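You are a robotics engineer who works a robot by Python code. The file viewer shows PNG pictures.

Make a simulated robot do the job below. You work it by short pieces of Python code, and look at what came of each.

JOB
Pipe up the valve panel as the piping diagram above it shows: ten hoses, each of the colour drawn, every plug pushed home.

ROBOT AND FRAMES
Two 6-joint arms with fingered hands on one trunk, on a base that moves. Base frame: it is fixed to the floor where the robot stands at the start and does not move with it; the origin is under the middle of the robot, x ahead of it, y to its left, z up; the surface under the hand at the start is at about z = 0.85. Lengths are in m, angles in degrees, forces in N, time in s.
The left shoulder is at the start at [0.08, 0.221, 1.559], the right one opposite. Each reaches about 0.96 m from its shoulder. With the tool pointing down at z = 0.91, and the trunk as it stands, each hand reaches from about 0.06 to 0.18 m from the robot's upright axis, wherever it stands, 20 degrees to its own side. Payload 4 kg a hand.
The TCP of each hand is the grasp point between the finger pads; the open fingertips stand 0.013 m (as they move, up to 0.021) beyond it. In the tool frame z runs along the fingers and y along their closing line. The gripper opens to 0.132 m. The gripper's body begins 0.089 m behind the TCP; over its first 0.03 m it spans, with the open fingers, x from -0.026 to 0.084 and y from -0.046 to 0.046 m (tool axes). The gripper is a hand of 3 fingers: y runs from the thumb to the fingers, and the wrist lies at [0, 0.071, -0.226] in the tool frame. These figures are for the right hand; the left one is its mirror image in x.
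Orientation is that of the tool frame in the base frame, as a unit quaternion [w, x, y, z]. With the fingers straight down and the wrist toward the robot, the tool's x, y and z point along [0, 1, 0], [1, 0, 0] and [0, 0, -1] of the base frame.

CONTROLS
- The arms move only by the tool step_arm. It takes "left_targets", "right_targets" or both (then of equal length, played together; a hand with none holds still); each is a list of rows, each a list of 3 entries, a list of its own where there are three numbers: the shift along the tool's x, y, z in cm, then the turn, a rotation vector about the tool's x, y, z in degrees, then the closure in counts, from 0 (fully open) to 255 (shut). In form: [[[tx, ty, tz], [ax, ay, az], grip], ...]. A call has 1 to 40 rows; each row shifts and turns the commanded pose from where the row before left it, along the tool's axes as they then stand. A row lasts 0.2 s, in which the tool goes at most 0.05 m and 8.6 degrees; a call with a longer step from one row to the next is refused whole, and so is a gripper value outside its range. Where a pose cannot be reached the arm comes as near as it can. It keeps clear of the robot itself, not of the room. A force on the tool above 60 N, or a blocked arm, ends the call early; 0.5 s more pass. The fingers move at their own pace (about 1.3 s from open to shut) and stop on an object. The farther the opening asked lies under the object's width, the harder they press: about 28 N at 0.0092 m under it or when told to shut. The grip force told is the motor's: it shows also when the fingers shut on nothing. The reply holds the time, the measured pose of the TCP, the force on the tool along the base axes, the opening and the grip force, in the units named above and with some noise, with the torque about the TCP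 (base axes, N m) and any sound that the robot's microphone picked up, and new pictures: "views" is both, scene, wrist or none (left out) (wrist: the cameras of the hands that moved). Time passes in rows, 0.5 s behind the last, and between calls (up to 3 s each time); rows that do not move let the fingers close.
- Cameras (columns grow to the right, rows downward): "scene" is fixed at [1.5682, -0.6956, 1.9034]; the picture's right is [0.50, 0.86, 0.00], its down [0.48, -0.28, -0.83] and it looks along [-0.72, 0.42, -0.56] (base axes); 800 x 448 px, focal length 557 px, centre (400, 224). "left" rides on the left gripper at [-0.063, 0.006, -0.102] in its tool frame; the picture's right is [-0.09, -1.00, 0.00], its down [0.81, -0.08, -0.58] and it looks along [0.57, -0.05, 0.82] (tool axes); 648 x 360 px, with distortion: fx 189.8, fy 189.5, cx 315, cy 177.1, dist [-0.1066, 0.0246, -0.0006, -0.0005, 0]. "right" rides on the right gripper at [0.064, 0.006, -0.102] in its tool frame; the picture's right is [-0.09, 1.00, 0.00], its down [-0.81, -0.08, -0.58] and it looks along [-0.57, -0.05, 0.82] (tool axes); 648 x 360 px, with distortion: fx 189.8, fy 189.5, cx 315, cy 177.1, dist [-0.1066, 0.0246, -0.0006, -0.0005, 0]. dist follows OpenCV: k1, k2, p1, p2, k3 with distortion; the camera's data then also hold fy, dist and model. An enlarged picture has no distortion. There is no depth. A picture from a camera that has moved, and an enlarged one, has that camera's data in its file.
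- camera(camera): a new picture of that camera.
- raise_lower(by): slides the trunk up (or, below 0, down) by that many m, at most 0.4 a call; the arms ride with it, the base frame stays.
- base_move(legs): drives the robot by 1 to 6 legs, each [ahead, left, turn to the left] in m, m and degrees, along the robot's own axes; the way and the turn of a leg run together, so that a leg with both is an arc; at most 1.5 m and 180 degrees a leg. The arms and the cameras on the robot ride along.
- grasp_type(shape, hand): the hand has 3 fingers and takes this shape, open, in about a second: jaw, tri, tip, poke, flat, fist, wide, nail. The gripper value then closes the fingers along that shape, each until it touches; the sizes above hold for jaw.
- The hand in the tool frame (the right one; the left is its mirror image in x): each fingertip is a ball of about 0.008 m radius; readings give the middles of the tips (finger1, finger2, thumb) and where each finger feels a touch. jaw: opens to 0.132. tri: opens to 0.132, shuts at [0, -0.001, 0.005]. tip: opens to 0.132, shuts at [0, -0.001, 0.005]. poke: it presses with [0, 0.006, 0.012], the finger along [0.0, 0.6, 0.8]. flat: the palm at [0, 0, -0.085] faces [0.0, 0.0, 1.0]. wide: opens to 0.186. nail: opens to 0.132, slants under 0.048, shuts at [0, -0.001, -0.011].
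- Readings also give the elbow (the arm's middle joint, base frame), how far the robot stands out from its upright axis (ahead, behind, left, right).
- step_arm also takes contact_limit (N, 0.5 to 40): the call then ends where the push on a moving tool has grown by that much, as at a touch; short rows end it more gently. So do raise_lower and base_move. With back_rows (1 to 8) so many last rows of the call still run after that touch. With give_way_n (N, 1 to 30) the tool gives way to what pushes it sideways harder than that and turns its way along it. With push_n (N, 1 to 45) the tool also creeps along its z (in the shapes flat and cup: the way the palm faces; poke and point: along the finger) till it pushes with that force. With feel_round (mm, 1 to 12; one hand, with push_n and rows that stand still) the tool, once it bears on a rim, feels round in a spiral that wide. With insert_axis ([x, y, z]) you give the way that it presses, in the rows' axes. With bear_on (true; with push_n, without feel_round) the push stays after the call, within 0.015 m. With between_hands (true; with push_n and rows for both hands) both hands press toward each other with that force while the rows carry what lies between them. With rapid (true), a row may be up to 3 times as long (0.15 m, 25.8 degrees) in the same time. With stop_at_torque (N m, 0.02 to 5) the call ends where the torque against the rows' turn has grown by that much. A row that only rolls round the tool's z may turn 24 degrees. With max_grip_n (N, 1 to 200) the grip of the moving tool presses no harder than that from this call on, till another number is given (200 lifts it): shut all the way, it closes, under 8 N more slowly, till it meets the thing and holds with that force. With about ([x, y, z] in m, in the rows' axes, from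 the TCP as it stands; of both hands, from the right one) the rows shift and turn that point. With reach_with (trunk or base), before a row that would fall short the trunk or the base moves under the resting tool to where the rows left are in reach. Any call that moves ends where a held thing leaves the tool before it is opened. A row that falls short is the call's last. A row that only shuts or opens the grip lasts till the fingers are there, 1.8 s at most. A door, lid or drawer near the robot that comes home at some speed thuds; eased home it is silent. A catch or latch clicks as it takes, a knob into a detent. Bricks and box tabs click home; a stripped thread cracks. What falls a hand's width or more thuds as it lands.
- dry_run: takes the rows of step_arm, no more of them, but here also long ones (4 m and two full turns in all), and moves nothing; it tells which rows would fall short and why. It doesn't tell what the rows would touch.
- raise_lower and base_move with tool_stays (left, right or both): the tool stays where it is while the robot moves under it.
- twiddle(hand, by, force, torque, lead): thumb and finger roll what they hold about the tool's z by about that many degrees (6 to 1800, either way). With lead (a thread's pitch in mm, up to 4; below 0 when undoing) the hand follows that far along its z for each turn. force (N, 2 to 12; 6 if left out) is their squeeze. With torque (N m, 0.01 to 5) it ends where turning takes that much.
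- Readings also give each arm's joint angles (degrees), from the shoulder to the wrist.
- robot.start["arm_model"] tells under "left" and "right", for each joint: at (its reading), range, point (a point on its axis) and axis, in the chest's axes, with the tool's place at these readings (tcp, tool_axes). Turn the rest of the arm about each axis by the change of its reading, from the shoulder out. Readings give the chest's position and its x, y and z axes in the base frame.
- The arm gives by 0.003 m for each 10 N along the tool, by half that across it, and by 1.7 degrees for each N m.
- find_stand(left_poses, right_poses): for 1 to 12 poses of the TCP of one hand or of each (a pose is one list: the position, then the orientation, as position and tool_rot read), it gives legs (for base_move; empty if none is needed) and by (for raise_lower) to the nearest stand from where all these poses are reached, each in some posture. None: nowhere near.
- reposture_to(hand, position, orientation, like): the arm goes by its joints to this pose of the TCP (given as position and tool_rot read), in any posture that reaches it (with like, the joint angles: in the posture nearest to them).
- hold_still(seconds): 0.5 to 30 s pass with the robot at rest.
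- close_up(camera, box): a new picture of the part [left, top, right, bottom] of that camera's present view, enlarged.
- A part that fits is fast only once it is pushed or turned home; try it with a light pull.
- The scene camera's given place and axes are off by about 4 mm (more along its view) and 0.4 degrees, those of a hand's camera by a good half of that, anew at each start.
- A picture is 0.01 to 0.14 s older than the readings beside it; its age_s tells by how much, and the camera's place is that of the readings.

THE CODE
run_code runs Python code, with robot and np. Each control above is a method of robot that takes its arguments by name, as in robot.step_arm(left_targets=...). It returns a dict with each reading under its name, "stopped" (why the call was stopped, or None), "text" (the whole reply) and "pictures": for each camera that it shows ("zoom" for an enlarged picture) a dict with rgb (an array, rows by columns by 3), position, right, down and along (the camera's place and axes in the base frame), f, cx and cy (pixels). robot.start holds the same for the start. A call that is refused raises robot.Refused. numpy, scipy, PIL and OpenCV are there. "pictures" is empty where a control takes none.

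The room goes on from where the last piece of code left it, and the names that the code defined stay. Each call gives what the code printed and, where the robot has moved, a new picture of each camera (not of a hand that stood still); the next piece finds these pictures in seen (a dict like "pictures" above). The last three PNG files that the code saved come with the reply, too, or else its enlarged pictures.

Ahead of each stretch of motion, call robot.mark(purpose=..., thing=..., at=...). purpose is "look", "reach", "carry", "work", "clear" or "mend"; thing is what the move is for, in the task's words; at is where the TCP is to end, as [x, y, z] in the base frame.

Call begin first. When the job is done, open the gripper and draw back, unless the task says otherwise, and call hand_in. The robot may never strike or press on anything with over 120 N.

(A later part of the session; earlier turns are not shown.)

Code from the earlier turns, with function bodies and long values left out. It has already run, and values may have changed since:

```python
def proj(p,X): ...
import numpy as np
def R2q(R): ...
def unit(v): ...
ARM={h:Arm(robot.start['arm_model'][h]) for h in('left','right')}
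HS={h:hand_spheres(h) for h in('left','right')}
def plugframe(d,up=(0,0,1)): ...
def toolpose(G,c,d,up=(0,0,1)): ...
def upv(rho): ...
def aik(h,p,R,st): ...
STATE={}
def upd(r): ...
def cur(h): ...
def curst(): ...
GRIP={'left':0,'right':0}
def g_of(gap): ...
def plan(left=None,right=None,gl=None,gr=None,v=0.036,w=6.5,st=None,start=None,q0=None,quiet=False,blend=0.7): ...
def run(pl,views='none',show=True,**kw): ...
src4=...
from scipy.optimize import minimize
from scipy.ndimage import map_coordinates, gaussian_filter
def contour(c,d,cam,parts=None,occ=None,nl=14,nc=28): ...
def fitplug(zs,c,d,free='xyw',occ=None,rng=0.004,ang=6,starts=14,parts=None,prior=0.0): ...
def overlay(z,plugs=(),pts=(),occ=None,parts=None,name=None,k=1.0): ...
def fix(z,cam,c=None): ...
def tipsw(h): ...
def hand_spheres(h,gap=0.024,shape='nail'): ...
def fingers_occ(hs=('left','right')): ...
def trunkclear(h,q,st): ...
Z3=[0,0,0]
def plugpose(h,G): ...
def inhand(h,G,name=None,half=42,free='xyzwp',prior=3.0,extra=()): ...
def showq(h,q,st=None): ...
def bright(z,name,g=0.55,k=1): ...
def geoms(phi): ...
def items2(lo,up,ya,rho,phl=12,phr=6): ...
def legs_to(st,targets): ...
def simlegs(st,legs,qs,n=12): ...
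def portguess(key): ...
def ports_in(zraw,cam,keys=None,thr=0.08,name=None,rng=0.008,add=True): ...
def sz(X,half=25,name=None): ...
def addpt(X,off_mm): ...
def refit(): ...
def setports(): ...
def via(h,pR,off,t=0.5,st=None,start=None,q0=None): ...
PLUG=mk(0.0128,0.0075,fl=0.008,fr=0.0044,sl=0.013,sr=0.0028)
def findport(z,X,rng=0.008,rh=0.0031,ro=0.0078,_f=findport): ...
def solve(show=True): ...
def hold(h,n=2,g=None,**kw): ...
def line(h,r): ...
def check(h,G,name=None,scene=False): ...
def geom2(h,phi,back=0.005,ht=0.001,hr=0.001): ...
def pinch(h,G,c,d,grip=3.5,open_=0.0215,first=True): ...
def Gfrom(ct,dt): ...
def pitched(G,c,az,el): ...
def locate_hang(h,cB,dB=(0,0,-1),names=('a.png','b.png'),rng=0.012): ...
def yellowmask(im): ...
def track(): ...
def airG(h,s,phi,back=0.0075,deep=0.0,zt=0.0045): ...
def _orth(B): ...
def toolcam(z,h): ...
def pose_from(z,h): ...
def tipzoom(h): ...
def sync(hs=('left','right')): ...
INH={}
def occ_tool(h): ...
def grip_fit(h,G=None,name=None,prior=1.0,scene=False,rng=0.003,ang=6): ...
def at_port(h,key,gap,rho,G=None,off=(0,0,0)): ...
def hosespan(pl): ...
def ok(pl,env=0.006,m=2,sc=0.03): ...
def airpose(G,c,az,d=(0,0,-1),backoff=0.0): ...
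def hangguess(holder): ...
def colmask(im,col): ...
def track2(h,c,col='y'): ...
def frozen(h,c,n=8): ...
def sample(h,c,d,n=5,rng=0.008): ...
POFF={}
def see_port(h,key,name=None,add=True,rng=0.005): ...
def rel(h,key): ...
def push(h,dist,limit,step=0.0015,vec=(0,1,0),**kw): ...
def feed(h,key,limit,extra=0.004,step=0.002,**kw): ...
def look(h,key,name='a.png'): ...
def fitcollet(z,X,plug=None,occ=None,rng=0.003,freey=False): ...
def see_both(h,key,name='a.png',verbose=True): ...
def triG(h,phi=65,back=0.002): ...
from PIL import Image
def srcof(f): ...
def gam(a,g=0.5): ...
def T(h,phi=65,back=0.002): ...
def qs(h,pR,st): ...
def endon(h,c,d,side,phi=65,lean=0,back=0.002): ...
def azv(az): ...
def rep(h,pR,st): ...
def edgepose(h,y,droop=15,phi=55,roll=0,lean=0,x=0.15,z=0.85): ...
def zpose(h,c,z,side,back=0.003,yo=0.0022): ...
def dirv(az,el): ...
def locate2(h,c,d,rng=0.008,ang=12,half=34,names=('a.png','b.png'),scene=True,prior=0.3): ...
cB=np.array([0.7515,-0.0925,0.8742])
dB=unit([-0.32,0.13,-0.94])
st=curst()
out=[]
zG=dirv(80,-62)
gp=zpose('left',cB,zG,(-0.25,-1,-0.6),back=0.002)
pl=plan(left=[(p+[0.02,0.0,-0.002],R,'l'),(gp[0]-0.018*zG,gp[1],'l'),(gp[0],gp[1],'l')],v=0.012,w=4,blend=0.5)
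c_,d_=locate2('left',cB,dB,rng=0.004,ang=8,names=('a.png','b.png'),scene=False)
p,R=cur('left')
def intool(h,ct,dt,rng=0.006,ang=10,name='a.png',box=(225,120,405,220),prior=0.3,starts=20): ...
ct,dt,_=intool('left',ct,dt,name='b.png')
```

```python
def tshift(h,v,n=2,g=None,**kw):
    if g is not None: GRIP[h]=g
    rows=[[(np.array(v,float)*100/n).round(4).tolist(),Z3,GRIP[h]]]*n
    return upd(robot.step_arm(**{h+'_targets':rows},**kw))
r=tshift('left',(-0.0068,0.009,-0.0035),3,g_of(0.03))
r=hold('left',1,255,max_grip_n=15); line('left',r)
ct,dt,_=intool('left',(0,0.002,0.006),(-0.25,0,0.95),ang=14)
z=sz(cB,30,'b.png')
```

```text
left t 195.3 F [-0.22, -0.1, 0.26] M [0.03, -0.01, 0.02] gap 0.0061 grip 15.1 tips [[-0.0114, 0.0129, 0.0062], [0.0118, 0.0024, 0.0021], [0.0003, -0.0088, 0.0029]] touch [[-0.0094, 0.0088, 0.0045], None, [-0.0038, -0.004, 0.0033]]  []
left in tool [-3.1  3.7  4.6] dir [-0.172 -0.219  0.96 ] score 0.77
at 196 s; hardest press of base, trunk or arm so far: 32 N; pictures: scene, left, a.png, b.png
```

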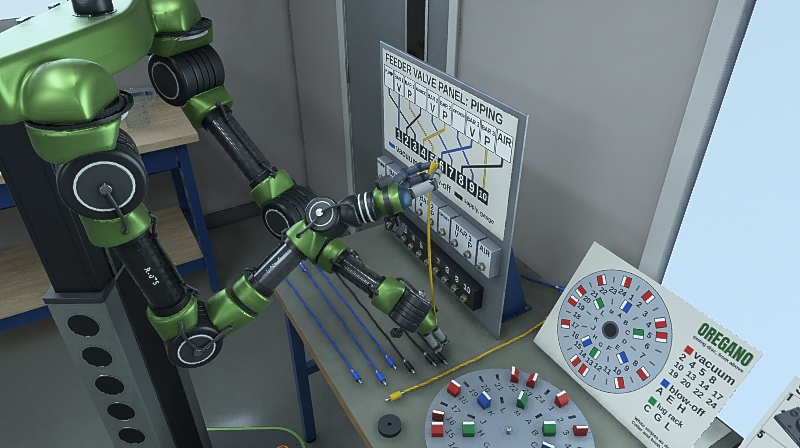

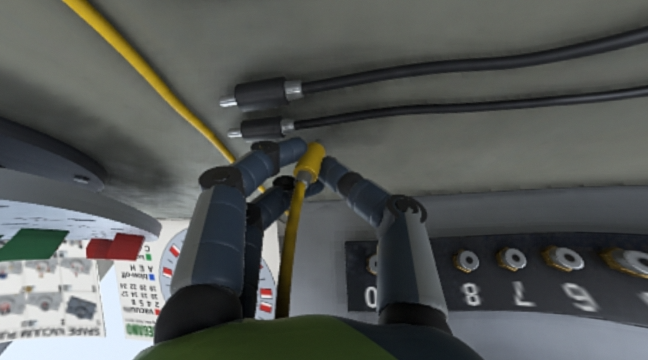

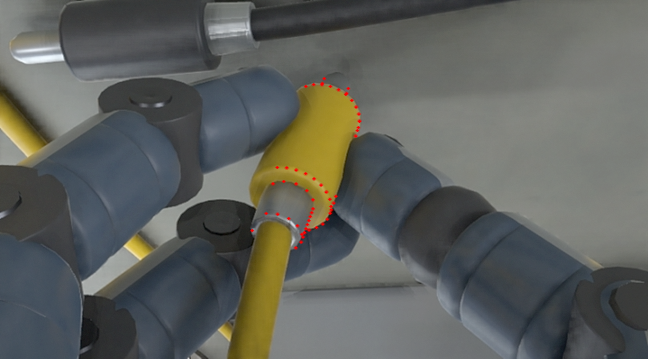

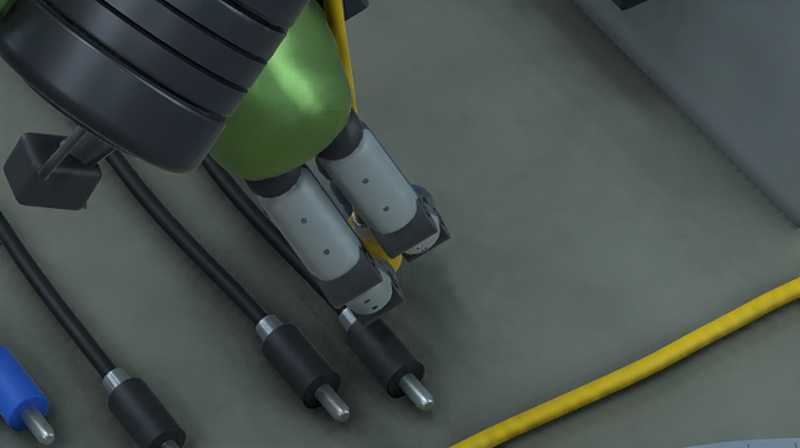

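```python
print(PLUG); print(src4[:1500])
sync()
zk=fix(robot.close_up(camera='left',box=[205,60,325,150])['pictures']['zoom'],'left'); Image.fromarray(gam(zk['rgb'],0.6)).resize((zk['rgb'].shape[1]*2,zk['rgb'].shape[0]*2),Image.LANCZOS).save('a.png')
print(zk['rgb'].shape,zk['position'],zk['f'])
```

```text
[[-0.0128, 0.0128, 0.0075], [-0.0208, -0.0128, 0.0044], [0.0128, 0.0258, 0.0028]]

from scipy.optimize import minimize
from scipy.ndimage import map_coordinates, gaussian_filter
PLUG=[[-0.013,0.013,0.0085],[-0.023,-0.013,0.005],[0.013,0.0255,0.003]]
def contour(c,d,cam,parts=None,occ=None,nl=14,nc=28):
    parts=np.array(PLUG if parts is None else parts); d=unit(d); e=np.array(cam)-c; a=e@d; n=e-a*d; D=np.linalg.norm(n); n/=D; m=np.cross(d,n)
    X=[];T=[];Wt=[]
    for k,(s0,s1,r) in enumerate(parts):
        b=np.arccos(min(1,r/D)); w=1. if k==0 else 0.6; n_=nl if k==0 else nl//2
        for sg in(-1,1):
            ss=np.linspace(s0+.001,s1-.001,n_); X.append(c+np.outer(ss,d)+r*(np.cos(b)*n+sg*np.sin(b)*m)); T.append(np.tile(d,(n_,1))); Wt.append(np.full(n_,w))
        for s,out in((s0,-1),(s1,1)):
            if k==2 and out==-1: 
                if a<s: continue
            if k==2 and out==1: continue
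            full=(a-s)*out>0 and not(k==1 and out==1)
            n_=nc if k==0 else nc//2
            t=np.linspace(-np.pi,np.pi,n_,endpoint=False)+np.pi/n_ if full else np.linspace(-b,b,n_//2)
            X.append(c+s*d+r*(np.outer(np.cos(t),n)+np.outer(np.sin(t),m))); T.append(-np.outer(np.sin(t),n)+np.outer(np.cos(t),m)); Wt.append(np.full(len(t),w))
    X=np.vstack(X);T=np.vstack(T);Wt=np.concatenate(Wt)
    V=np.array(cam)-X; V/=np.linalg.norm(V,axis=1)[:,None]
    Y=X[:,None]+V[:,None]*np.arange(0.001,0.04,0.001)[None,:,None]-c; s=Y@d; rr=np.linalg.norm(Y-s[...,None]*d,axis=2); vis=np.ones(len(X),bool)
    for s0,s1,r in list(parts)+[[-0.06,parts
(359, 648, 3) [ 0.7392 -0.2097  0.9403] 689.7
at 196 s; hardest press of base, trunk or arm so far: 32 N; pictures: a.png
```

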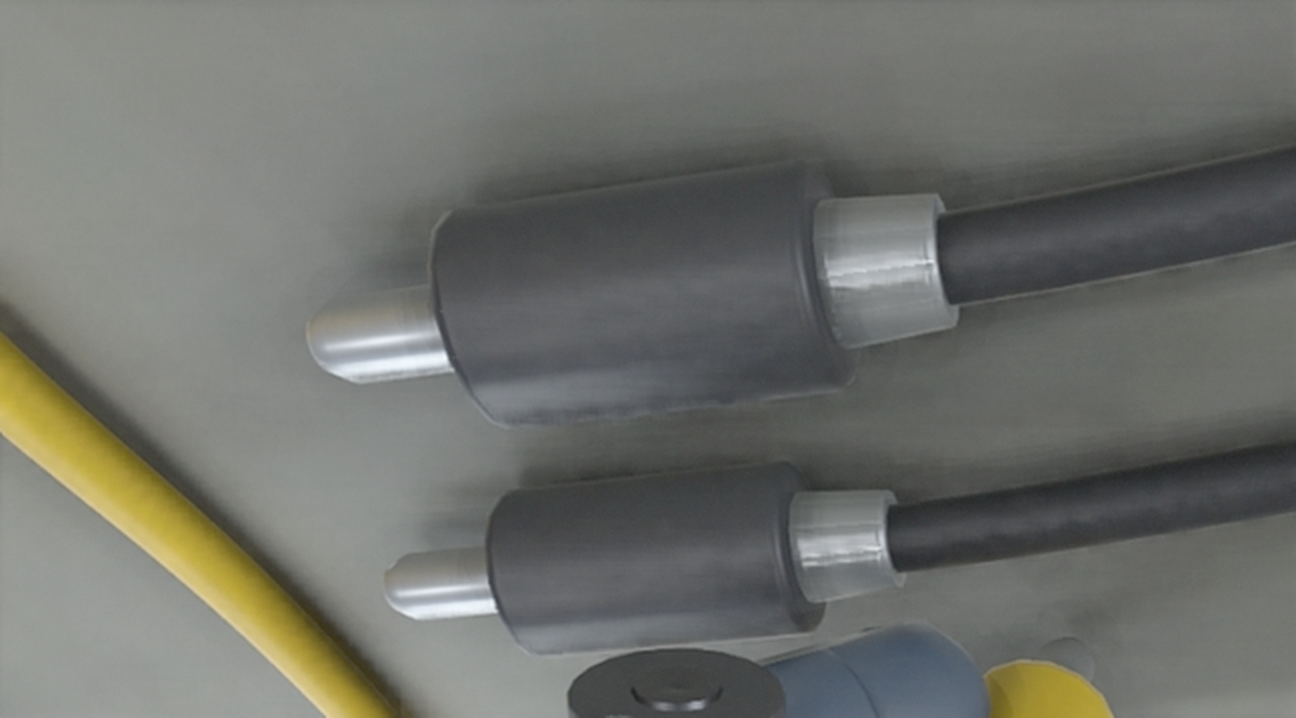

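```python
def rdir(z,u,v): return unit(z['along']+z['right']*(u-z['cx'])/z['f']+z['down']*(v-z['cy'])/z['f'])
for top,bot,pts in (([(450,211),(790,163)],[(510,426),(830,392)],[(305,340),(432,300),(822,275),(940,265)]),([(520,490),(780,463)],[(530,653),(810,632)],[(384,590),(486,560),(786,545),(888,540)])):
    ns=[unit(np.cross(*[rdir(zk,u/2-.25,v/2-.25) for u,v in e])) for e in(top,bot)]
    d=unit(np.cross(*ns)); ang=np.arccos(ns[0]@ns[1]); m=unit(ns[0]+ns[1])
    d=unit(np.cross(m,[0,0,1])); v=unit(np.cross(m,d)); v*=-np.sign(v[2])
    for zt in(0.849,0.85,0.851):
        D=(zk['position'][2]-zt)/(-v[2]+np.sin(ang/2)); r_=D*np.sin(ang/2); c=zk['position']+D*v
        s=[]
        for (u,w),rr in zip(pts,(0,r_,r_,0.004)):
            e=rdir(zk,u/2,w/2); s.append((D-rr)*(e@d)/(e@v))
        print(zt,'r',round(r_*1e3,2),'lengths',np.round(np.abs(np.diff(s))*1e3,1),c)
```

```text
0.849 r 7.51 lengths [14.5 26.9  7.3] [ 0.7393 -0.1464  0.8565]
0.85 r 7.43 lengths [14.3 26.6  7.2] [ 0.7393 -0.1471  0.8574]
0.851 r 7.35 lengths [14.2 26.3  7.1] [ 0.7393 -0.1478  0.8583]
0.849 r 7.49 lengths [14.2 26.2  7.9] [ 0.7403 -0.1197  0.8565]
0.85 r 7.41 lengths [14.  25.9  7.8] [ 0.7403 -0.1207  0.8574]
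0.851 r 7.33 lengths [13.8 25.6  7.7] [ 0.7403 -0.1217  0.8583]
at 196 s; hardest press of base, trunk or arm so far: 32 N; pictures: none, as the robot has not moved
```

```python
PLUG[:]=[[-0.013,0.013,0.0074],[-0.021,-0.013,0.0044],[0.013,0.0245,0.0028]]
ct,dt,_=intool('left',ct,dt,rng=0.004,ang=6,box=(262,130,362,186),prior=0.1)
p,R=cur('left'); print('world',p+R@ct,R@dt,'tip',p+R@(ct+0.027*dt))
r=upd(robot.hold_still(seconds=1.0)); line('left',r); line('right',r)
zs=fix(sz(p,16),'scene'); overlay(zs,[(p+R@ct,R@dt)],pts=[tipsw('left')],name='b.png')
```

```text
left in tool [-3.7  3.6  3.6] dir [-0.17  -0.215  0.962] score 0.77
world [ 0.7582 -0.1052  0.8758] [-0.1706  0.3497 -0.9212] tip [ 0.7536 -0.0957  0.8509]
left t 196.6 F [-0.22, -0.3, 0.07] M [0.0, -0.02, -0.01] gap 0.0049 grip 15.4 tips [[-0.0123, 0.014, 0.0063], [0.013, -0.0009, 0.0025], [0.0002, -0.009, 0.0021]] touch [[-0.0077, 0.0093, 0.0053], None, [-0.0019, -0.003, 0.0031]]  []
right t 196.6 F [0.02, 0.03, -0.58] M [-0.02, 0.01, -0.01] gap 0.0096 grip 9.9 tips [[0.012, 0.0097, 0.0043], [-0.012, 0.0131, 0.005], [0.0001, -0.011, 0.0028]] touch [[0.0068, 0.0075, 0.0029], [-0.0098, 0.0067, 0.0046], [-0.0015, -0.0057, 0.0025]]  []
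at 197 s; hardest press of base, trunk or arm so far: 32 N; pictures: scene, a.png, b.png
```

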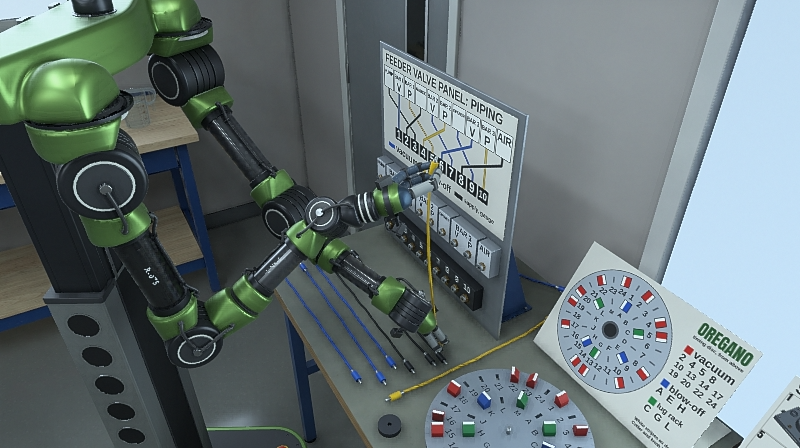

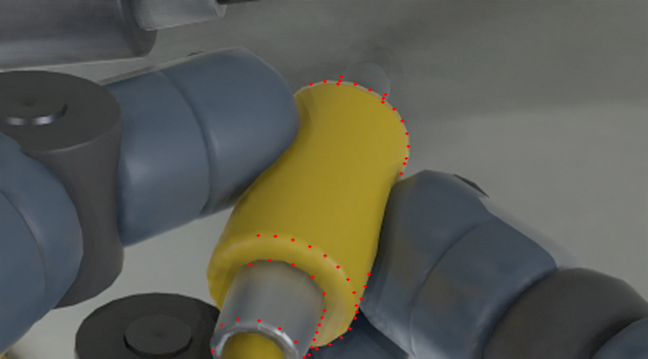

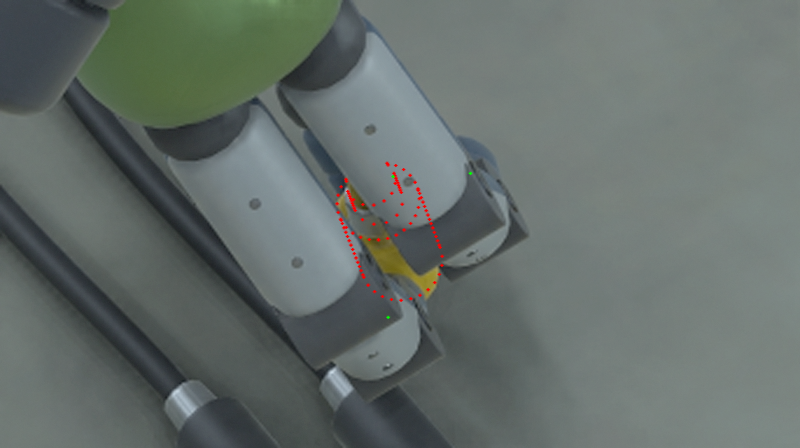

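```python
def Gside(h,ct,dt):
    F=plugframe(dt,(1,0,0) if h=='right' else (-1,0,0)); return F.T,-F.T@np.array(ct)
INH['left']=Gside('left',ct,dt); HS['left']=hand_spheres('left',0.008,'jaw')
st=curst()
for rho in(-135,-110,-90,-70,-45):
    print(rho,rep('left',at_port('left','L9',0.0,rho),st),'|',rep('left',at_port('left','L9',0.035,rho),st))
p,R=cur('left'); tg=at_port('left','L9',0.04,-90)
pl=plan(left=[(p+[-0.003,0,0.02],R,'l'),(tg[0],tg[1],'j')],v=0.03,w=6.5)
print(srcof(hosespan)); 
for P_ in pl['poses']['left'][::2]: print(P_[0].round(3),P_[1][:,2].round(2))
```

```text
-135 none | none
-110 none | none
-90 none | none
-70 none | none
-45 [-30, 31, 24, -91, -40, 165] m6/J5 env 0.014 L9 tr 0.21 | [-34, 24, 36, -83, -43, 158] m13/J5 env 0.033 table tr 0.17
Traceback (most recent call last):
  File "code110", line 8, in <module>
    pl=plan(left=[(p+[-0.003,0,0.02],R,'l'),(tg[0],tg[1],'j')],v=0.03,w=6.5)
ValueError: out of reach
at 197 s; hardest press of base, trunk or arm so far: 32 N; pictures: none, as the robot has not moved
```

```python
for zt in(1.42,1.38):
  s2=(*st[:3],zt)
  for rho in(-135,-110,-90,-70):
    print(zt,rho,rep('left',at_port('left','L9',0.0,rho),s2),'|',rep('left',at_port('left','L9',0.035,rho),s2))
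  print(rep('left',cur('left'),s2))
  print(rep('right',cur('right'),s2))
```

```text
1.42 -135 [-32, 30, 32, -80, -82, 71] m30/J2 env -0.009 table tr 0.20 | [-35, 25, 41, -78, -85, 69] m29/J4 env -0.009 table tr 0.17
1.42 -110 [-32, 27, 40, -72, -73, 87] m37/J2 env 0.006 table tr 0.19 | [-35, 23, 47, -71, -77, 85] m38/J4 env 0.006 table tr 0.16
1.42 -90 [-32, 25, 47, -68, -65, 99] m44/J2 env 0.009 table tr 0.17 | [-35, 21, 52, -66, -69, 98] m46/J4 env 0.009 table tr 0.15
1.42 -70 [-31, 22, 53, -65, -56, 112] m50/J2 env 0.015 L9 tr 0.16 | [-35, 19, 58, -64, -60, 112] m54/J4 env 0.017 table tr 0.14
[-32, 32, 56, -47, -104, -37] m11/J4 env 0.023 table tr 0.21
[-28, 12, 128, -45, -41, -68] m18/J2 env 0.164 panel tr 0.12
1.38 -135 [-32, 24, 50, -79, -84, 60] m31/J4 env -0.009 table tr 0.17 | [-35, 20, 55, -78, -88, 59] m27/J4 env -0.009 table tr 0.15
1.38 -110 [-32, 23, 54, -70, -76, 77] m39/J4 env 0.006 table tr 0.17 | [-35, 20, 59, -69, -80, 77] m35/J4 env 0.006 table tr 0.14
1.38 -90 [-32, 21, 59, -64, -68, 90] m46/J4 env 0.009 table tr 0.16 | [-35, 18, 63, -64, -72, 90] m42/J4 env 0.009 table tr 0.14
1.38 -70 [-31, 20, 64, -60, -60, 103] m54/J4 env 0.015 L9 tr 0.15 | [-35, 17, 68, -60, -64, 104] m51/J4 env 0.017 table tr 0.13
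[-32, 32, 64, -49, -108, -43] m6/J4 env 0.023 table tr 0.21
[-28, 17, 130, -40, -46, -75] m16/J2 env 0.164 panel tr 0.14
at 197 s; hardest press of base, trunk or arm so far: 32 N; pictures: none, as the robot has not moved
```

```python
tg=at_port('left','L9',0.035,-80)
robot.mark(purpose='carry',thing='yellow hose plug to port 10',at=at_port('left','L9',0,-80)[0].tolist())
r=upd(robot.raise_lower(by=1.42-curst()[3],tool_stays='both')); line('left',r); sync()
p,R=cur('left'); pr,Rr_=cur('right')
pl=plan(left=[via('left',tg,(0,-0.01,0.025),0.4),(tg[0],tg[1],'j')],right=[(pr+[-0.01,-0.02,-0.01],Rr_,'l')],v=0.03,w=7); ok(pl)
r=run(pl); line('left',r); sync()
ct,dt,_=intool('left',ct,dt,rng=0.004,ang=15,box=(245,125,385,203),prior=0.1)
```

```text
left t 198.7 F [0.3, 0.0, 0.6] M [-0.02, -0.04, 0.0] gap 0.0041 grip 14.8 tips [[-0.012, 0.0124, 0.0063], [0.013, -0.0009, 0.0025], [0.0, -0.0093, 0.0034]] touch [[-0.0081, 0.0097, 0.0048], None, [-0.0021, -0.0038, 0.0031]]  []
left 22 rows {'margin': (11.2, 0, 'J4'), 'env': (0.012, 21, 21, 'table'), 'trunk': 0.145, 'jump': 8} end [-35.  20.  55. -65. -64. 105.]
right 22 rows {'margin': (15.5, 21, 'J2'), 'env': (0.165, 0, 14, 'panel'), 'trunk': 0.095, 'jump': 1} end [-29.   8. 131. -48. -41. -66.]
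arm-arm (0.097, 0)
left [0.7065, -0.0556, 0.9281] F [1.4, -0.2, 1.4] M [-0.21, 0.03, 0.04] gap 0.0027 grip 15.0 q [-35.6, 19.2, 0.0, 56.3, -64.6, -65.0, 104.7]
right [0.7201, -0.1431, 1.341] F [0.8, 0.0, -2.1] M [0.0, 0.01, 0.02] gap 0.0096 grip 10.1 q [-29.5, 7.1, 0.0, 132.3, -48.0, -41.4, -65.6]
t 203.7 stopped None st [ 0.459 -0.675 60.869  1.421] ['left_touch: [[-0.0087, 0.0089, 0.0056], -, [-0.003, -0.0032, 0.0034]]', 'right_touch: [[0.0071, 0.0084, 0.0014], [-0.0091, 0.0074, 0.0053], [-0.0017, -0.0047, 0.0029]]', 'hardest press of base, trunk or arm so far: 32 N']
left t 203.7 F [1.4, -0.2, 1.4] M [-0.21, 0.03, 0.04] gap 0.0027 grip 15.0 tips [[-0.0126, 0.0132, 0.0072], [0.013, -0.0009, 0.0025], [0.0, -0.0093, 0.0034]] touch [[-0.0087, 0.0089, 0.0056], None, [-0.003, -0.0032, 0.0034]]  []
left in tool [-3.9  3.7  3.8] dir [-0.211 -0.24   0.947] score 0.77
at 204 s; hardest press of base, trunk or arm so far: 32 N; pictures: scene, right, left, a.png
```

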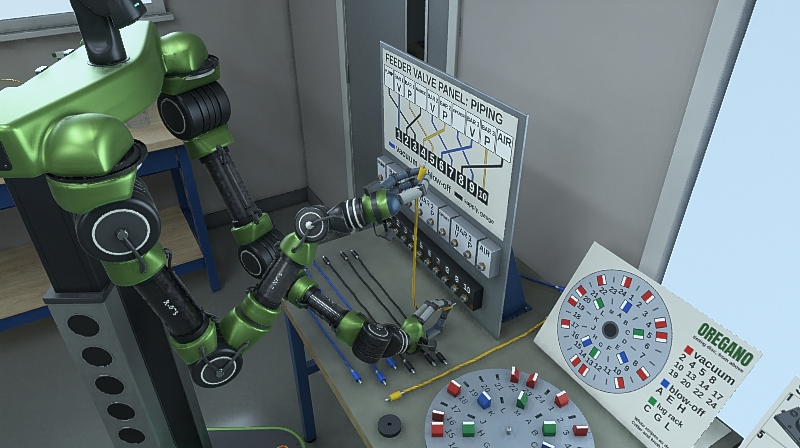

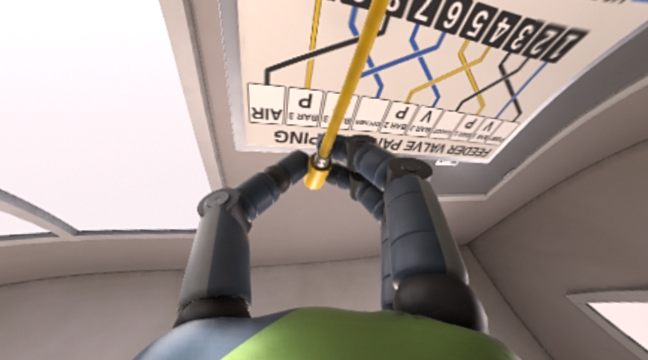

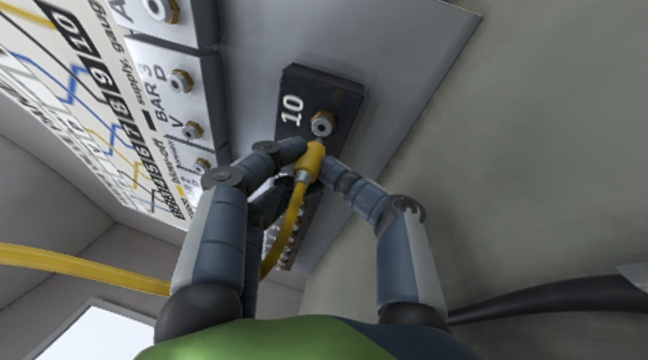

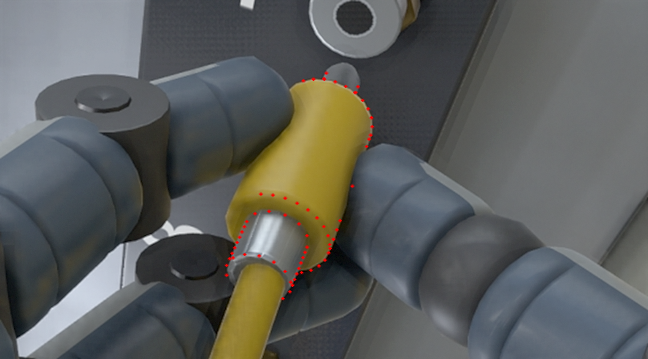

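```python
TIP=0.027
def inh(h): G=INH[h]; return -G[0].T@G[1],G[0][0]
def see2(h,key,name='a.png',box=(245,112,395,195),fit=True,rng=0.004,freey=False,prior=0.5):
    zraw=robot.close_up(camera=h,box=list(box))['pictures']['zoom']; p,R=pose_from(zraw,h); STATE[h+'_position']=p.tolist(); STATE[h+'_tool_rot']=R2q(R).tolist()
    z=fix(zraw,h); occ=fingers_occ((h,)); c,d,F=plugpose(h,INH[h]); s_=0
    if fit:
        c,d,s_=fitplug([z],c,d,'xyzwp',occ=occ,rng=0.002,ang=5,prior=prior); INH[h]=Gside(h,R.T@(c-p),R.T@d)
    o,s2,pts=fitcollet(z,portguess(key),(c,d),occ,rng=rng,freey=freey); POFF[key]=o
    X=portguess(key)+o; tip=c+TIP*d; e=X-tip
    print(h,'in tool',(R.T@(c-p)*1e3).round(1),(R.T@d).round(3),round(s_,2),'| port off',(o*1e3).round(1),round(s2,2),'| hole-tip mm',(e*1e3).round(1),'dir err deg',np.degrees(d[[0,2]]).round(1))
    if name: overlay(z,[(c,d)],[pts],occ=occ,name=name)
    return e,d
def port_pose(h,key,gap,rho):
    """gap: from the stem's tip to the port's face"""
    return toolpose(INH[h],portguess(key)+POFF.get(key,0)-[0,TIP+gap,0],(0,1,0),upv(rho))
INH['left']=Gside('left',ct,dt); POFF.pop('L9',None)
e,d=see2('left','L9')
tg=port_pose('left','L9',0.006,-80); pr,Rr_=cur('right'); print(rep('left',tg,curst()))
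pl=plan(left=[(tg[0],tg[1],'l')],right=[(pr+[-0.01,0.0,-0.05],Rr_,'l')],v=0.02,w=4); ok(pl,env=0.003)
r=run(pl); r=hold('left',2); line('left',r)
e,d=see2('left','L9','b.png')
```

```text
left in tool [-4.   3.7  3.5] [-0.209 -0.239  0.948] 0.77 | port off [1.9 0.  0.6] 0.58 | hole-tip mm [ 1.  21.5  2. ] dir err deg [ 2.7 -1.4]
[-34, 24, 47, -68, -65, 109] m45/J2 env 0.010 table tr 0.17
left 5 rows {'margin': (45.3, 4, 'J2'), 'env': (0.01, 3, 21, 'table'), 'trunk': 0.146, 'jump': 3} end [-34.  24.  47. -68. -65. 109.]
right 5 rows {'margin': (15.7, 0, 'J2'), 'env': (0.186, 4, 14, 'panel'), 'trunk': 0.07, 'jump': 4} end [-31.   2. 128. -59. -36. -52.]
arm-arm (0.122, 4)
left [0.7093, -0.0425, 0.9298] F [0.2, -0.1, -0.8] M [0.01, -0.04, 0.04] gap 0.0027 grip 15.4 q [-34.6, 24.0, 0.0, 48.0, -67.7, -65.5, 109.5]
right [0.7118, -0.1435, 1.2906] F [0.5, 0.0, 0.3] M [-0.03, -0.03, -0.02] gap 0.0096 grip 9.8 q [-31.2, 2.1, 0.0, 128.3, -59.0, -36.9, -53.0]
t 205.8 stopped None st [ 0.46  -0.675 60.869  1.421] ['left_touch: [[-0.0099, 0.0093, 0.0053], -, [-0.0008, -0.0028, 0.0034]]', 'right_touch: [[0.0077, 0.0073, 0.0018], [-0.0101, 0.0068, 0.0054], [-0.0019, -0.0056, 0.0027]]', 'hardest press of base, trunk or arm so far: 32 N']
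left t 206.5 F [0.29, 0.4, -0.69] M [-0.05, -0.02, 0.02] gap 0.0027 grip 15.4 tips [[-0.0126, 0.0132, 0.0072], [0.013, -0.0009, 0.0025], [0.0, -0.0079, 0.0025]] touch [[-0.0089, 0.0096, 0.0056], None, [-0.001, -0.0027, 0.0038]]  []
left in tool [-3.5  3.8  4.4] [-0.199 -0.262  0.944] 0.75 | port off [1.5 0.  0.7] 0.62 | hole-tip mm [-2.2  5.2  0.4] dir err deg [-0.7 -1.1]
at 207 s; hardest press of base, trunk or arm so far: 32 N; pictures: scene, right, left, a.png, b.png
```

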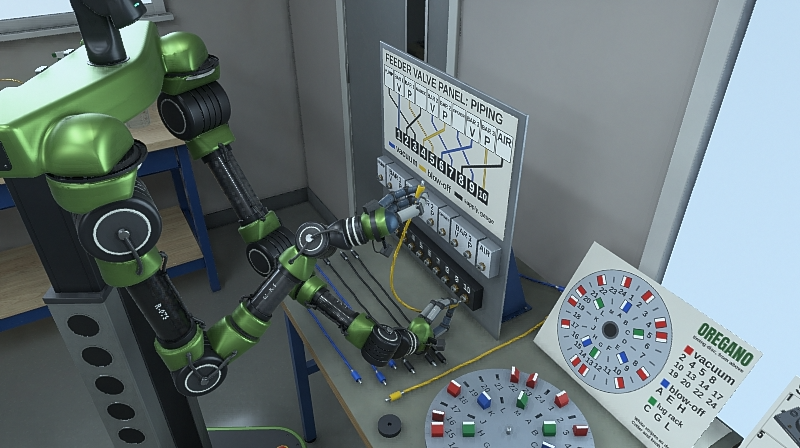

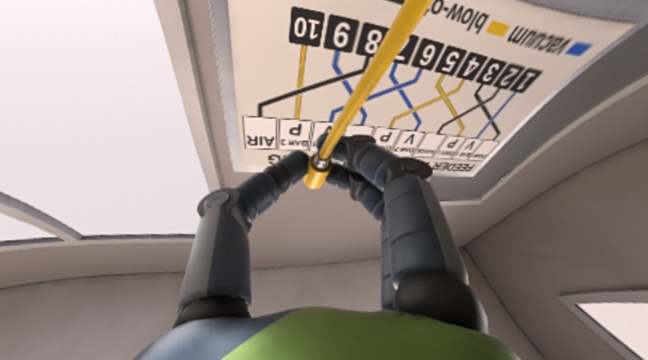

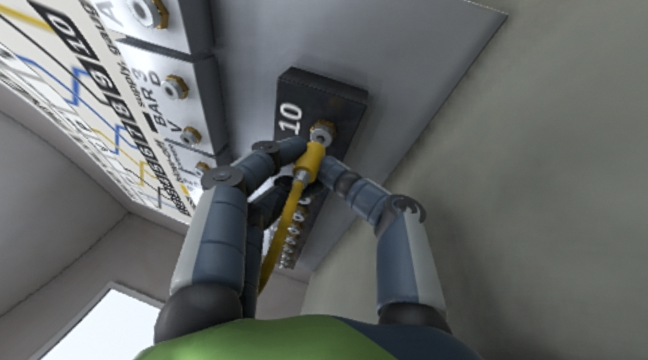

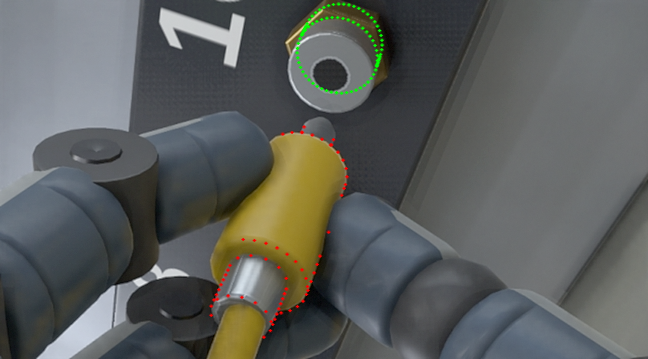

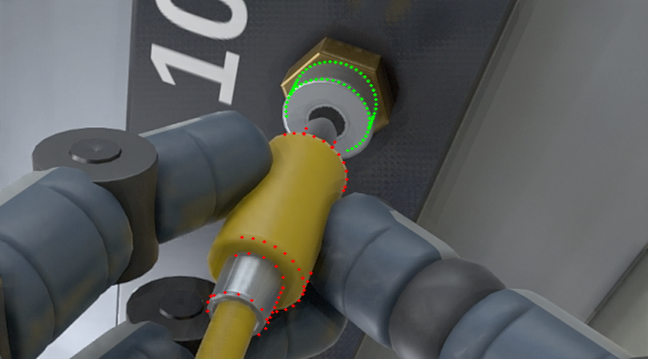

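```python
def visible(cam,P_,plug,occ,grow=0.0006):
    V=cam-P_; V/=np.linalg.norm(V,axis=1)[:,None]; vis=np.ones(len(P_),bool)
    if plug is not None:
        c,d=plug; Y=P_[:,None]+V[:,None]*np.arange(0.0,0.07,0.001)[None,:,None]-c; s=Y@d; rr=np.linalg.norm(Y-s[...,None]*d,axis=2)
        vis&=~(((np.abs(s)<0.013+grow)&(rr<0.0075+grow))|(np.hypot(rr,np.maximum(0,np.maximum(s-TIP+0.0028,-s)))<0.0028+grow)).any(1)
    if occ is not None:
        C,r=occ; E=C[None]-P_[:,None]; t=(E*V[:,None]).sum(2); vis&=~((t>0)&(np.linalg.norm(E-t[...,None]*V[:,None],axis=2)<r[None])).any(1)
    return vis
def fitcollet(z,X,plug=None,occ=None,rng=0.005,freey=False):
    cam=z['position']; t=np.linspace(0,2*np.pi,48,endpoint=False); N=np.c_[np.cos(t),0*t,np.sin(t)]
    L=np.log(z['rgb'].astype(float).mean(2)+12); px=z['f']/np.linalg.norm(X-cam)*1e-3
    g=np.arange(-14,14.01,0.25)*1e-3; GX,GZ=np.meshgrid(g,g,indexing='ij'); Q=X+np.c_[GX.ravel(),0*GX.ravel(),GZ.ravel()]
    sub=X+np.c_[GX[::2,::2].ravel(),0*GX[::2,::2].ravel(),GZ[::2,::2].ravel()]
    vis=visible(cam,sub,plug,occ).reshape(GX[::2,::2].shape).astype(float); U=proj(z,Q)
    I=map_coordinates(gaussian_filter(L,0.15*px),[U[:,1],U[:,0]],order=1,mode='nearest').reshape(GX.shape)
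    def samp(A,P,st): return map_coordinates(A,[(P[:,0]+0.014)/st,(P[:,2]+0.014)/st],order=1,mode='nearest')
    def score(v,dr=0.0004):
        o=np.array([v[0],0,v[1]])*1e-3; s=0; n=0
        for r_,sg,w in((0.0032,1,1.5),(0.0078,-1,1.0)):
            a,b=o+N*(r_-dr),o+N*(r_+dr); vv=samp(vis,a,5e-4)*samp(vis,b,5e-4); df=(samp(I,b,2.5e-4)-samp(I,a,2.5e-4))*sg
            s+=w*(vv*np.tanh(df/0.5)).sum(); n+=w*vv.sum()
        return s/(n+15)
    rr=np.arange(-rng,rng+1e-9,5e-4)*1e3; b=max(([a,c] for a in rr for c in rr),key=lambda v:score(v,0.0006))
    r_=minimize(lambda v:-score(v,0.0003),b,method='Nelder-Mead',options=dict(xatol=.02,fatol=1e-4,initial_simplex=np.vstack([b,b+np.eye(2)*0.3])))
    o=np.array([r_.x[0],0,r_.x[1]])*1e-3; pts=np.vstack([X+o+N[::2]*0.0032,X+o+N*0.0078])
    return o,-r_.fun,pts[visible(cam,pts,plug,occ)]
e,d=see2('left','L9','a.png',box=(280,110,360,190),rng=0.005)
e,d=see2('left','L9','b.png',rng=0.005)
```

```text
left in tool [-3.2  3.9  5. ] [-0.208 -0.278  0.938] 0.74 | port off [0.6 0.  0.1] 0.45 | hole-tip mm [-3.   4.8  0.1] dir err deg [ 0.1 -2. ]
left in tool [-2.7  3.9  5.7] [-0.234 -0.285  0.93 ] 0.76 | port off [0.5 0.  0.1] 0.43 | hole-tip mm [-3.1  4.3  0.1] dir err deg [ 1.6 -2.2]
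at 213 s; hardest press of base, trunk or arm so far: 32 N; pictures: a.png, b.png
```

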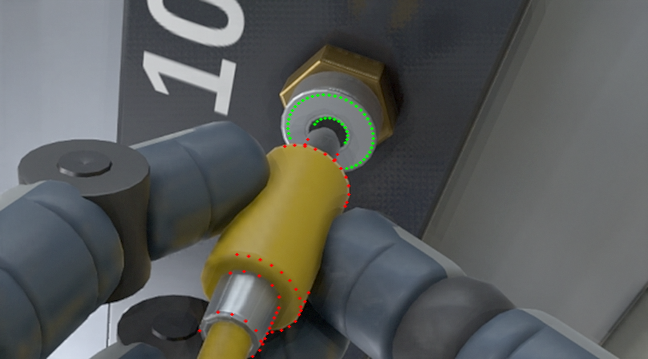

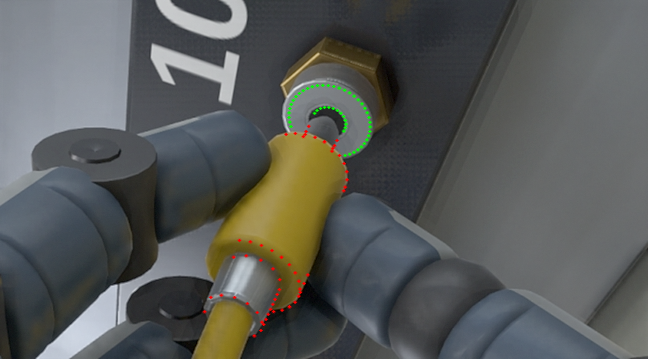

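```python
_contour0=contour
def contour(c,d,cam,parts=None,occ=None,nl=14,nc=28):
    X,T,W=_contour0(c,d,cam,parts,occ,nl,nc)
    if parts is None:
        d=unit(d); b=c+(TIP-0.0028)*d; v=unit(np.array(cam)-b); a=unit(d-v*(d@v)); m=np.cross(v,a); t=np.linspace(-1.4,1.4,12)
        X2=b+0.0028*(np.outer(np.cos(t),a)+np.outer(np.sin(t),m)); T2=-np.outer(np.sin(t),a)+np.outer(np.cos(t),m)
        V=np.array(cam)-X2; V/=np.linalg.norm(V,axis=1)[:,None]; Y=X2[:,None]+V[:,None]*np.arange(0.001,0.05,0.001)[None,:,None]-c; s=Y@d; rr=np.linalg.norm(Y-s[...,None]*d,axis=2)
        vis=~((np.abs(s)<0.013)&(rr<0.0076)).any(1)&visible(np.array(cam),X2,None,occ)
        X=np.vstack([X,X2]);T=np.vstack([T,T2]);W=np.r_[W,vis*1.0]
    return X,T,W
def feed2(h,e,dist,limit,step=0.002,**kw):
    p,R=cur(h); n=int(np.ceil(dist/step)); rows=[]
    if np.hypot(e[0],e[2])>0.0002: rows=[[(R.T@np.array([e[0],0,e[2]])*100).round(4).tolist(),Z3,GRIP[h]]]
    rows+=[[(R.T@np.array([0,dist/n,0])*100).round(4).tolist(),Z3,GRIP[h]]]*n
    r=upd(robot.step_arm(**{h+'_targets':rows},contact_limit=limit,**kw)); line(h,r); return r
e,d=see2('left','L9','a.png',rng=0.004)
```

```text
left in tool [-2.4  4.   6.1] [-0.327 -0.31   0.893] 0.72 | port off [1.2 0.  1.5] 0.24 | hole-tip mm [-4.7  4.3  1.9] dir err deg [ 7.4 -3.1]
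at 216 s; hardest press of base, trunk or arm so far: 32 N; pictures: a.png
```

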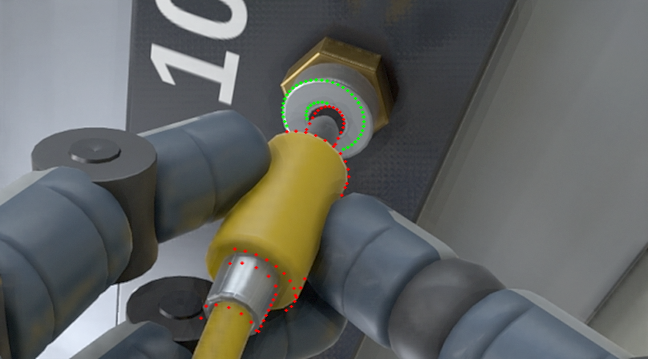

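```python
INH['left']=Gside('left',(-0.0038,0.0037,0.0038),unit((-0.205,-0.255,0.945)))
zraw=robot.close_up(camera='left',box=[266,112,374,172])['pictures']['zoom']; p,R=pose_from(zraw,'left'); STATE['left_position']=p.tolist(); STATE['left_tool_rot']=R2q(R).tolist()
z=fix(zraw,'left'); c,d,F=plugpose('left',INH['left']); occ=fingers_occ(('left',))
o,s_,pts=fitcollet(z,portguess('L9'),(c,d),occ,rng=0.004); print(o,s_,portguess('L9')+o-(c+TIP*d),d,z['f'],z['position'])
im=overlay(z,[(c,d)],[pts],occ=occ); a=np.hstack([gam(z['rgb'],0.6)[40:260,200:440],im[40:260,200:440]]); Image.fromarray(a).resize((a.shape[1]*3,a.shape[0]*3),Image.LANCZOS).save('a.png')
```

```text
[0.0006 0.     0.0001] 0.4674130047524906 [-0.0036  0.0058 -0.0001] [-0.0071  0.9999 -0.0111] 1108.7 [ 0.8002 -0.1266  0.926 ]
at 220 s; hardest press of base, trunk or arm so far: 32 N; pictures: a.png
```

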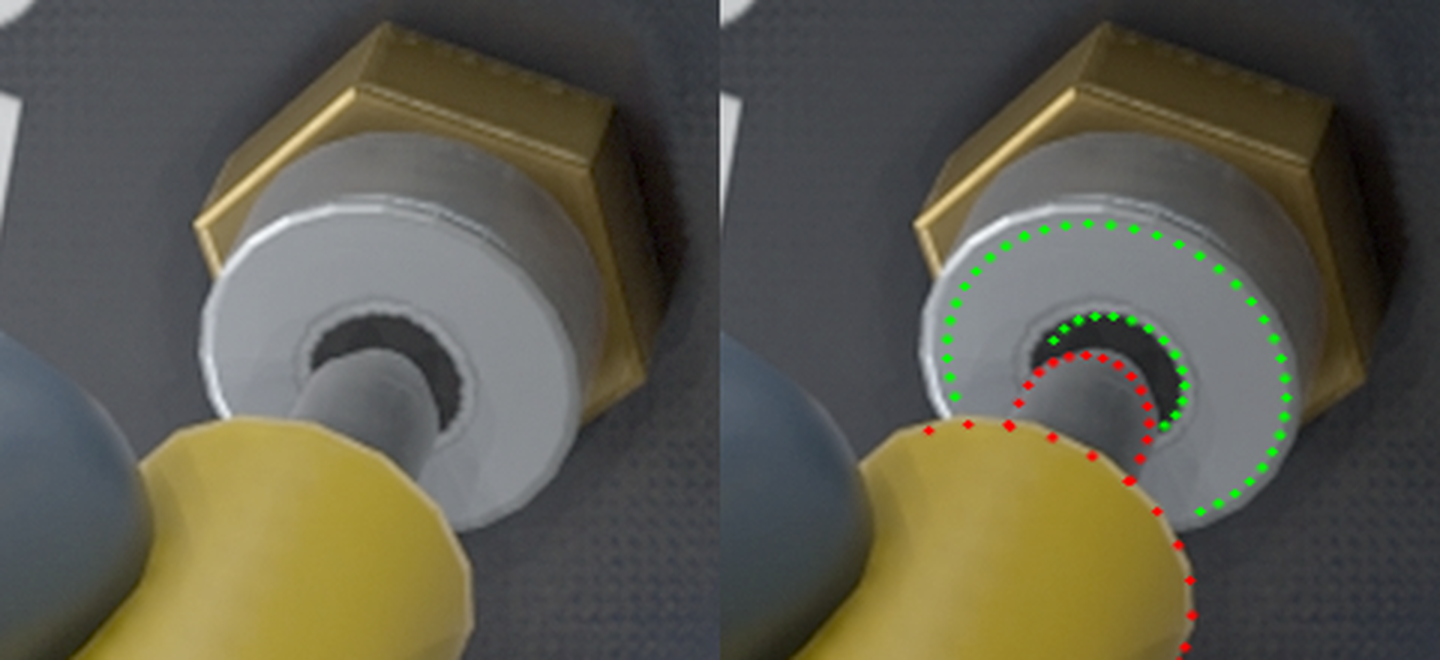

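```python
robot.mark(purpose='work',thing='yellow hose plug into port 10',at=at_port('left','L9',0,-80)[0].tolist())
p0=cur('left')[0]
r=feed2('left',np.array([-0.0033,0,-0.0001]),0.021,3.0)
def look2(h,key,name='a.png',box=(266,112,374,172),crop=None):
    zraw=robot.close_up(camera=h,box=list(box))['pictures']['zoom']; p,R=pose_from(zraw,h); STATE[h+'_position']=p.tolist(); STATE[h+'_tool_rot']=R2q(R).tolist()
    z=fix(zraw,h); c,d,F=plugpose(h,INH[h]); occ=fingers_occ((h,))
    o,s_,pts=fitcollet(z,portguess(key),(c,d),occ,rng=0.003); e=portguess(key)+o-(c+TIP*d); print('port off',(o*1e3).round(1),round(s_,2),'hole-tip',(e*1e3).round(1),'tcp',p)
    im=overlay(z,[(c,d)],[pts],occ=occ); a=np.hstack([gam(z['rgb'],0.6)[:,130:480],im[:,130:480]]); Image.fromarray(a).resize((a.shape[1]*2,a.shape[0]*2),Image.LANCZOS).save(name)
    return e,z
e,z=look2('left','L9'); print((cur('left')[0]-p0)*1e3)
```

```text
left t 222.6 F [-1.1, 1.2, 1.1] M [0.0, 0.01, 0.02] gap 0.0027 grip 15.0 tips [[-0.0126, 0.0132, 0.0072], [0.013, -0.0009, 0.0025], [0.0001, -0.007, 0.0026]] touch [[-0.009, 0.01, 0.0061], None, [-0.0015, -0.0019, 0.0026]] stopped in row 10 (left hand): the force on the tool changed by as muc []
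port off [1. 0. 1.] 0.27 hole-tip [ 1.9 -6.9  0.2] tcp [ 0.7059 -0.0289  0.9303]
[-5.0725 12.6255  0.515 ]
at 223 s; hardest press of base, trunk or arm so far: 32 N; pictures: scene, left, a.png
```

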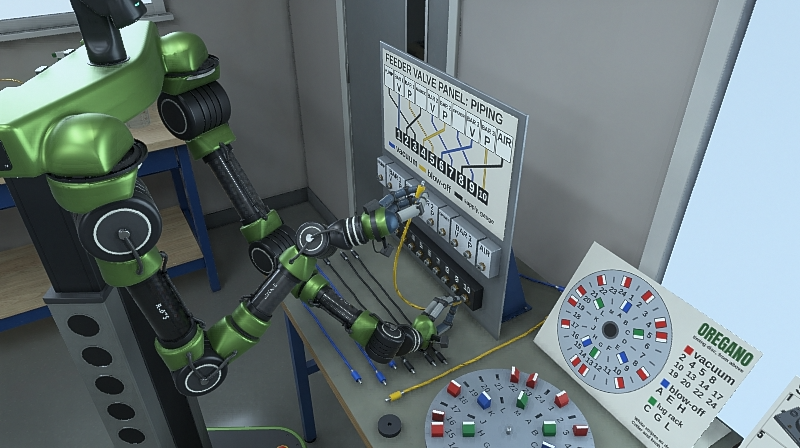

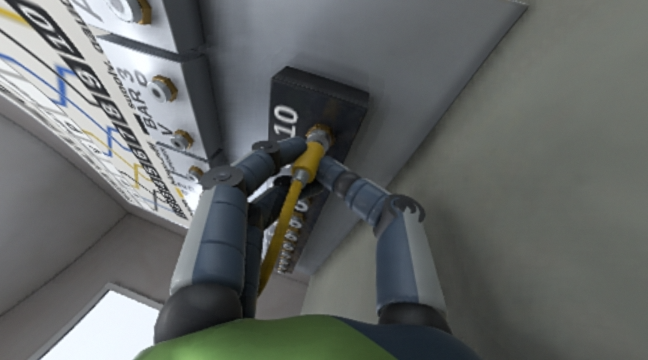

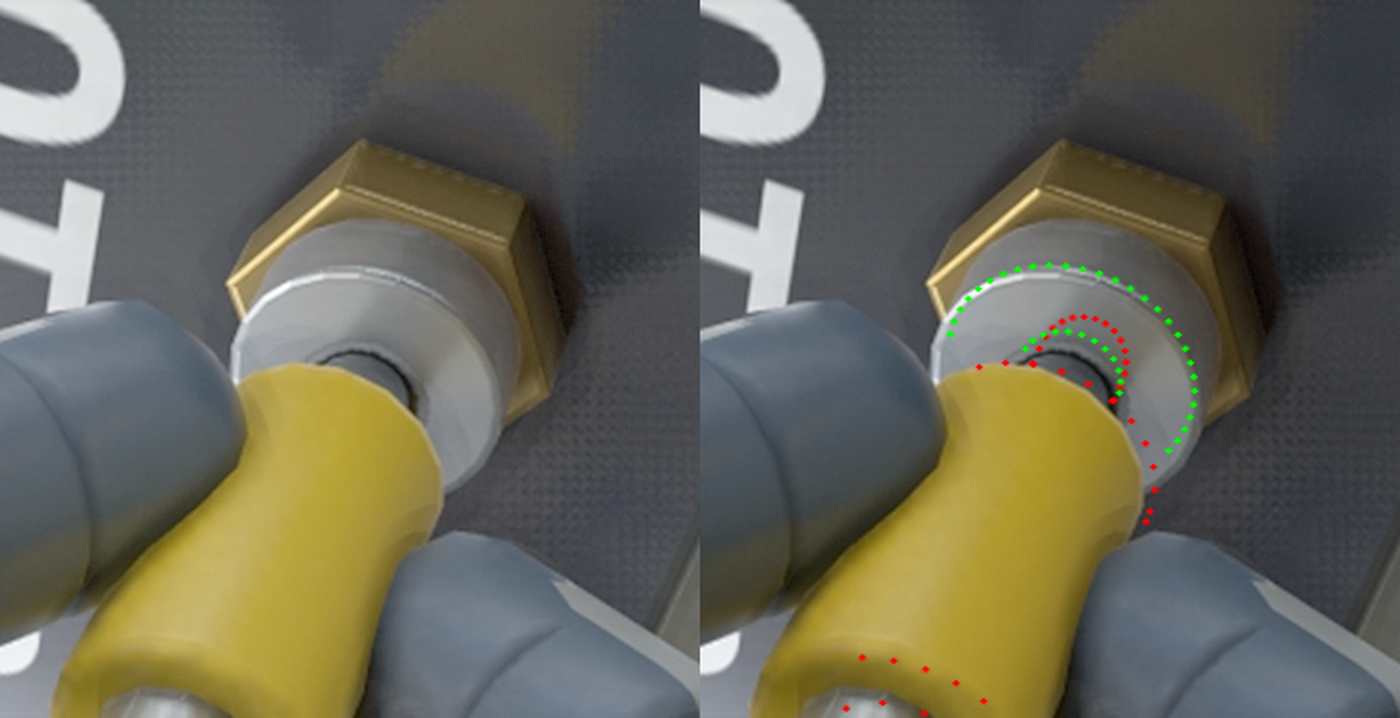

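```python
p0=cur('left')[0]
r=feed2('left',np.zeros(3),0.012,15.0,step=0.0015); print(r['text'][-400:])
e,z=look2('left','L9'); print((cur('left')[0]-p0)*1e3)
zz=sz(portguess('L9'),14,'b.png')
```

```text
left t 224.5 F [-1.1, -9.9, -0.1] M [0.09, -0.03, -0.04] gap 0.0029 grip 15.5 tips [[-0.0126, 0.0132, 0.0072], [0.013, -0.0009, 0.0025], [0.0001, -0.007, 0.0026]] touch [[-0.0089, 0.0099, 0.0058], None, [-0.0003, -0.0025, 0.002]]  []
ow: [0.6885, -0.6587, 1.044]
left joints allow a turn about the tool's z of: [30.0, -50.0]
trunk travel left (down, up): [-0.673, 0.167]
robot x, y, heading: [0.4579, -0.6727, 61.1]
stands out: [0.708, 0.29, 0.319, 0.32]
chest position: [0.462, -0.6726, 1.4198]
chest axes: [[0.4868, 0.8735, -0.0008], [-0.8735, 0.4868, 0.0008], [0.0011, 0.0003, 1.0]]
hardest press of base, trunk or arm so far: 32 N
port off [0.4 0.  1.2] 0.26 hole-tip [  1.5 -12.1   1. ] tcp [ 0.7057 -0.0237  0.9296]
[-0.1683  5.2279 -0.6559]
at 225 s; hardest press of base, trunk or arm so far: 32 N; pictures: scene, left, a.png, b.png
```

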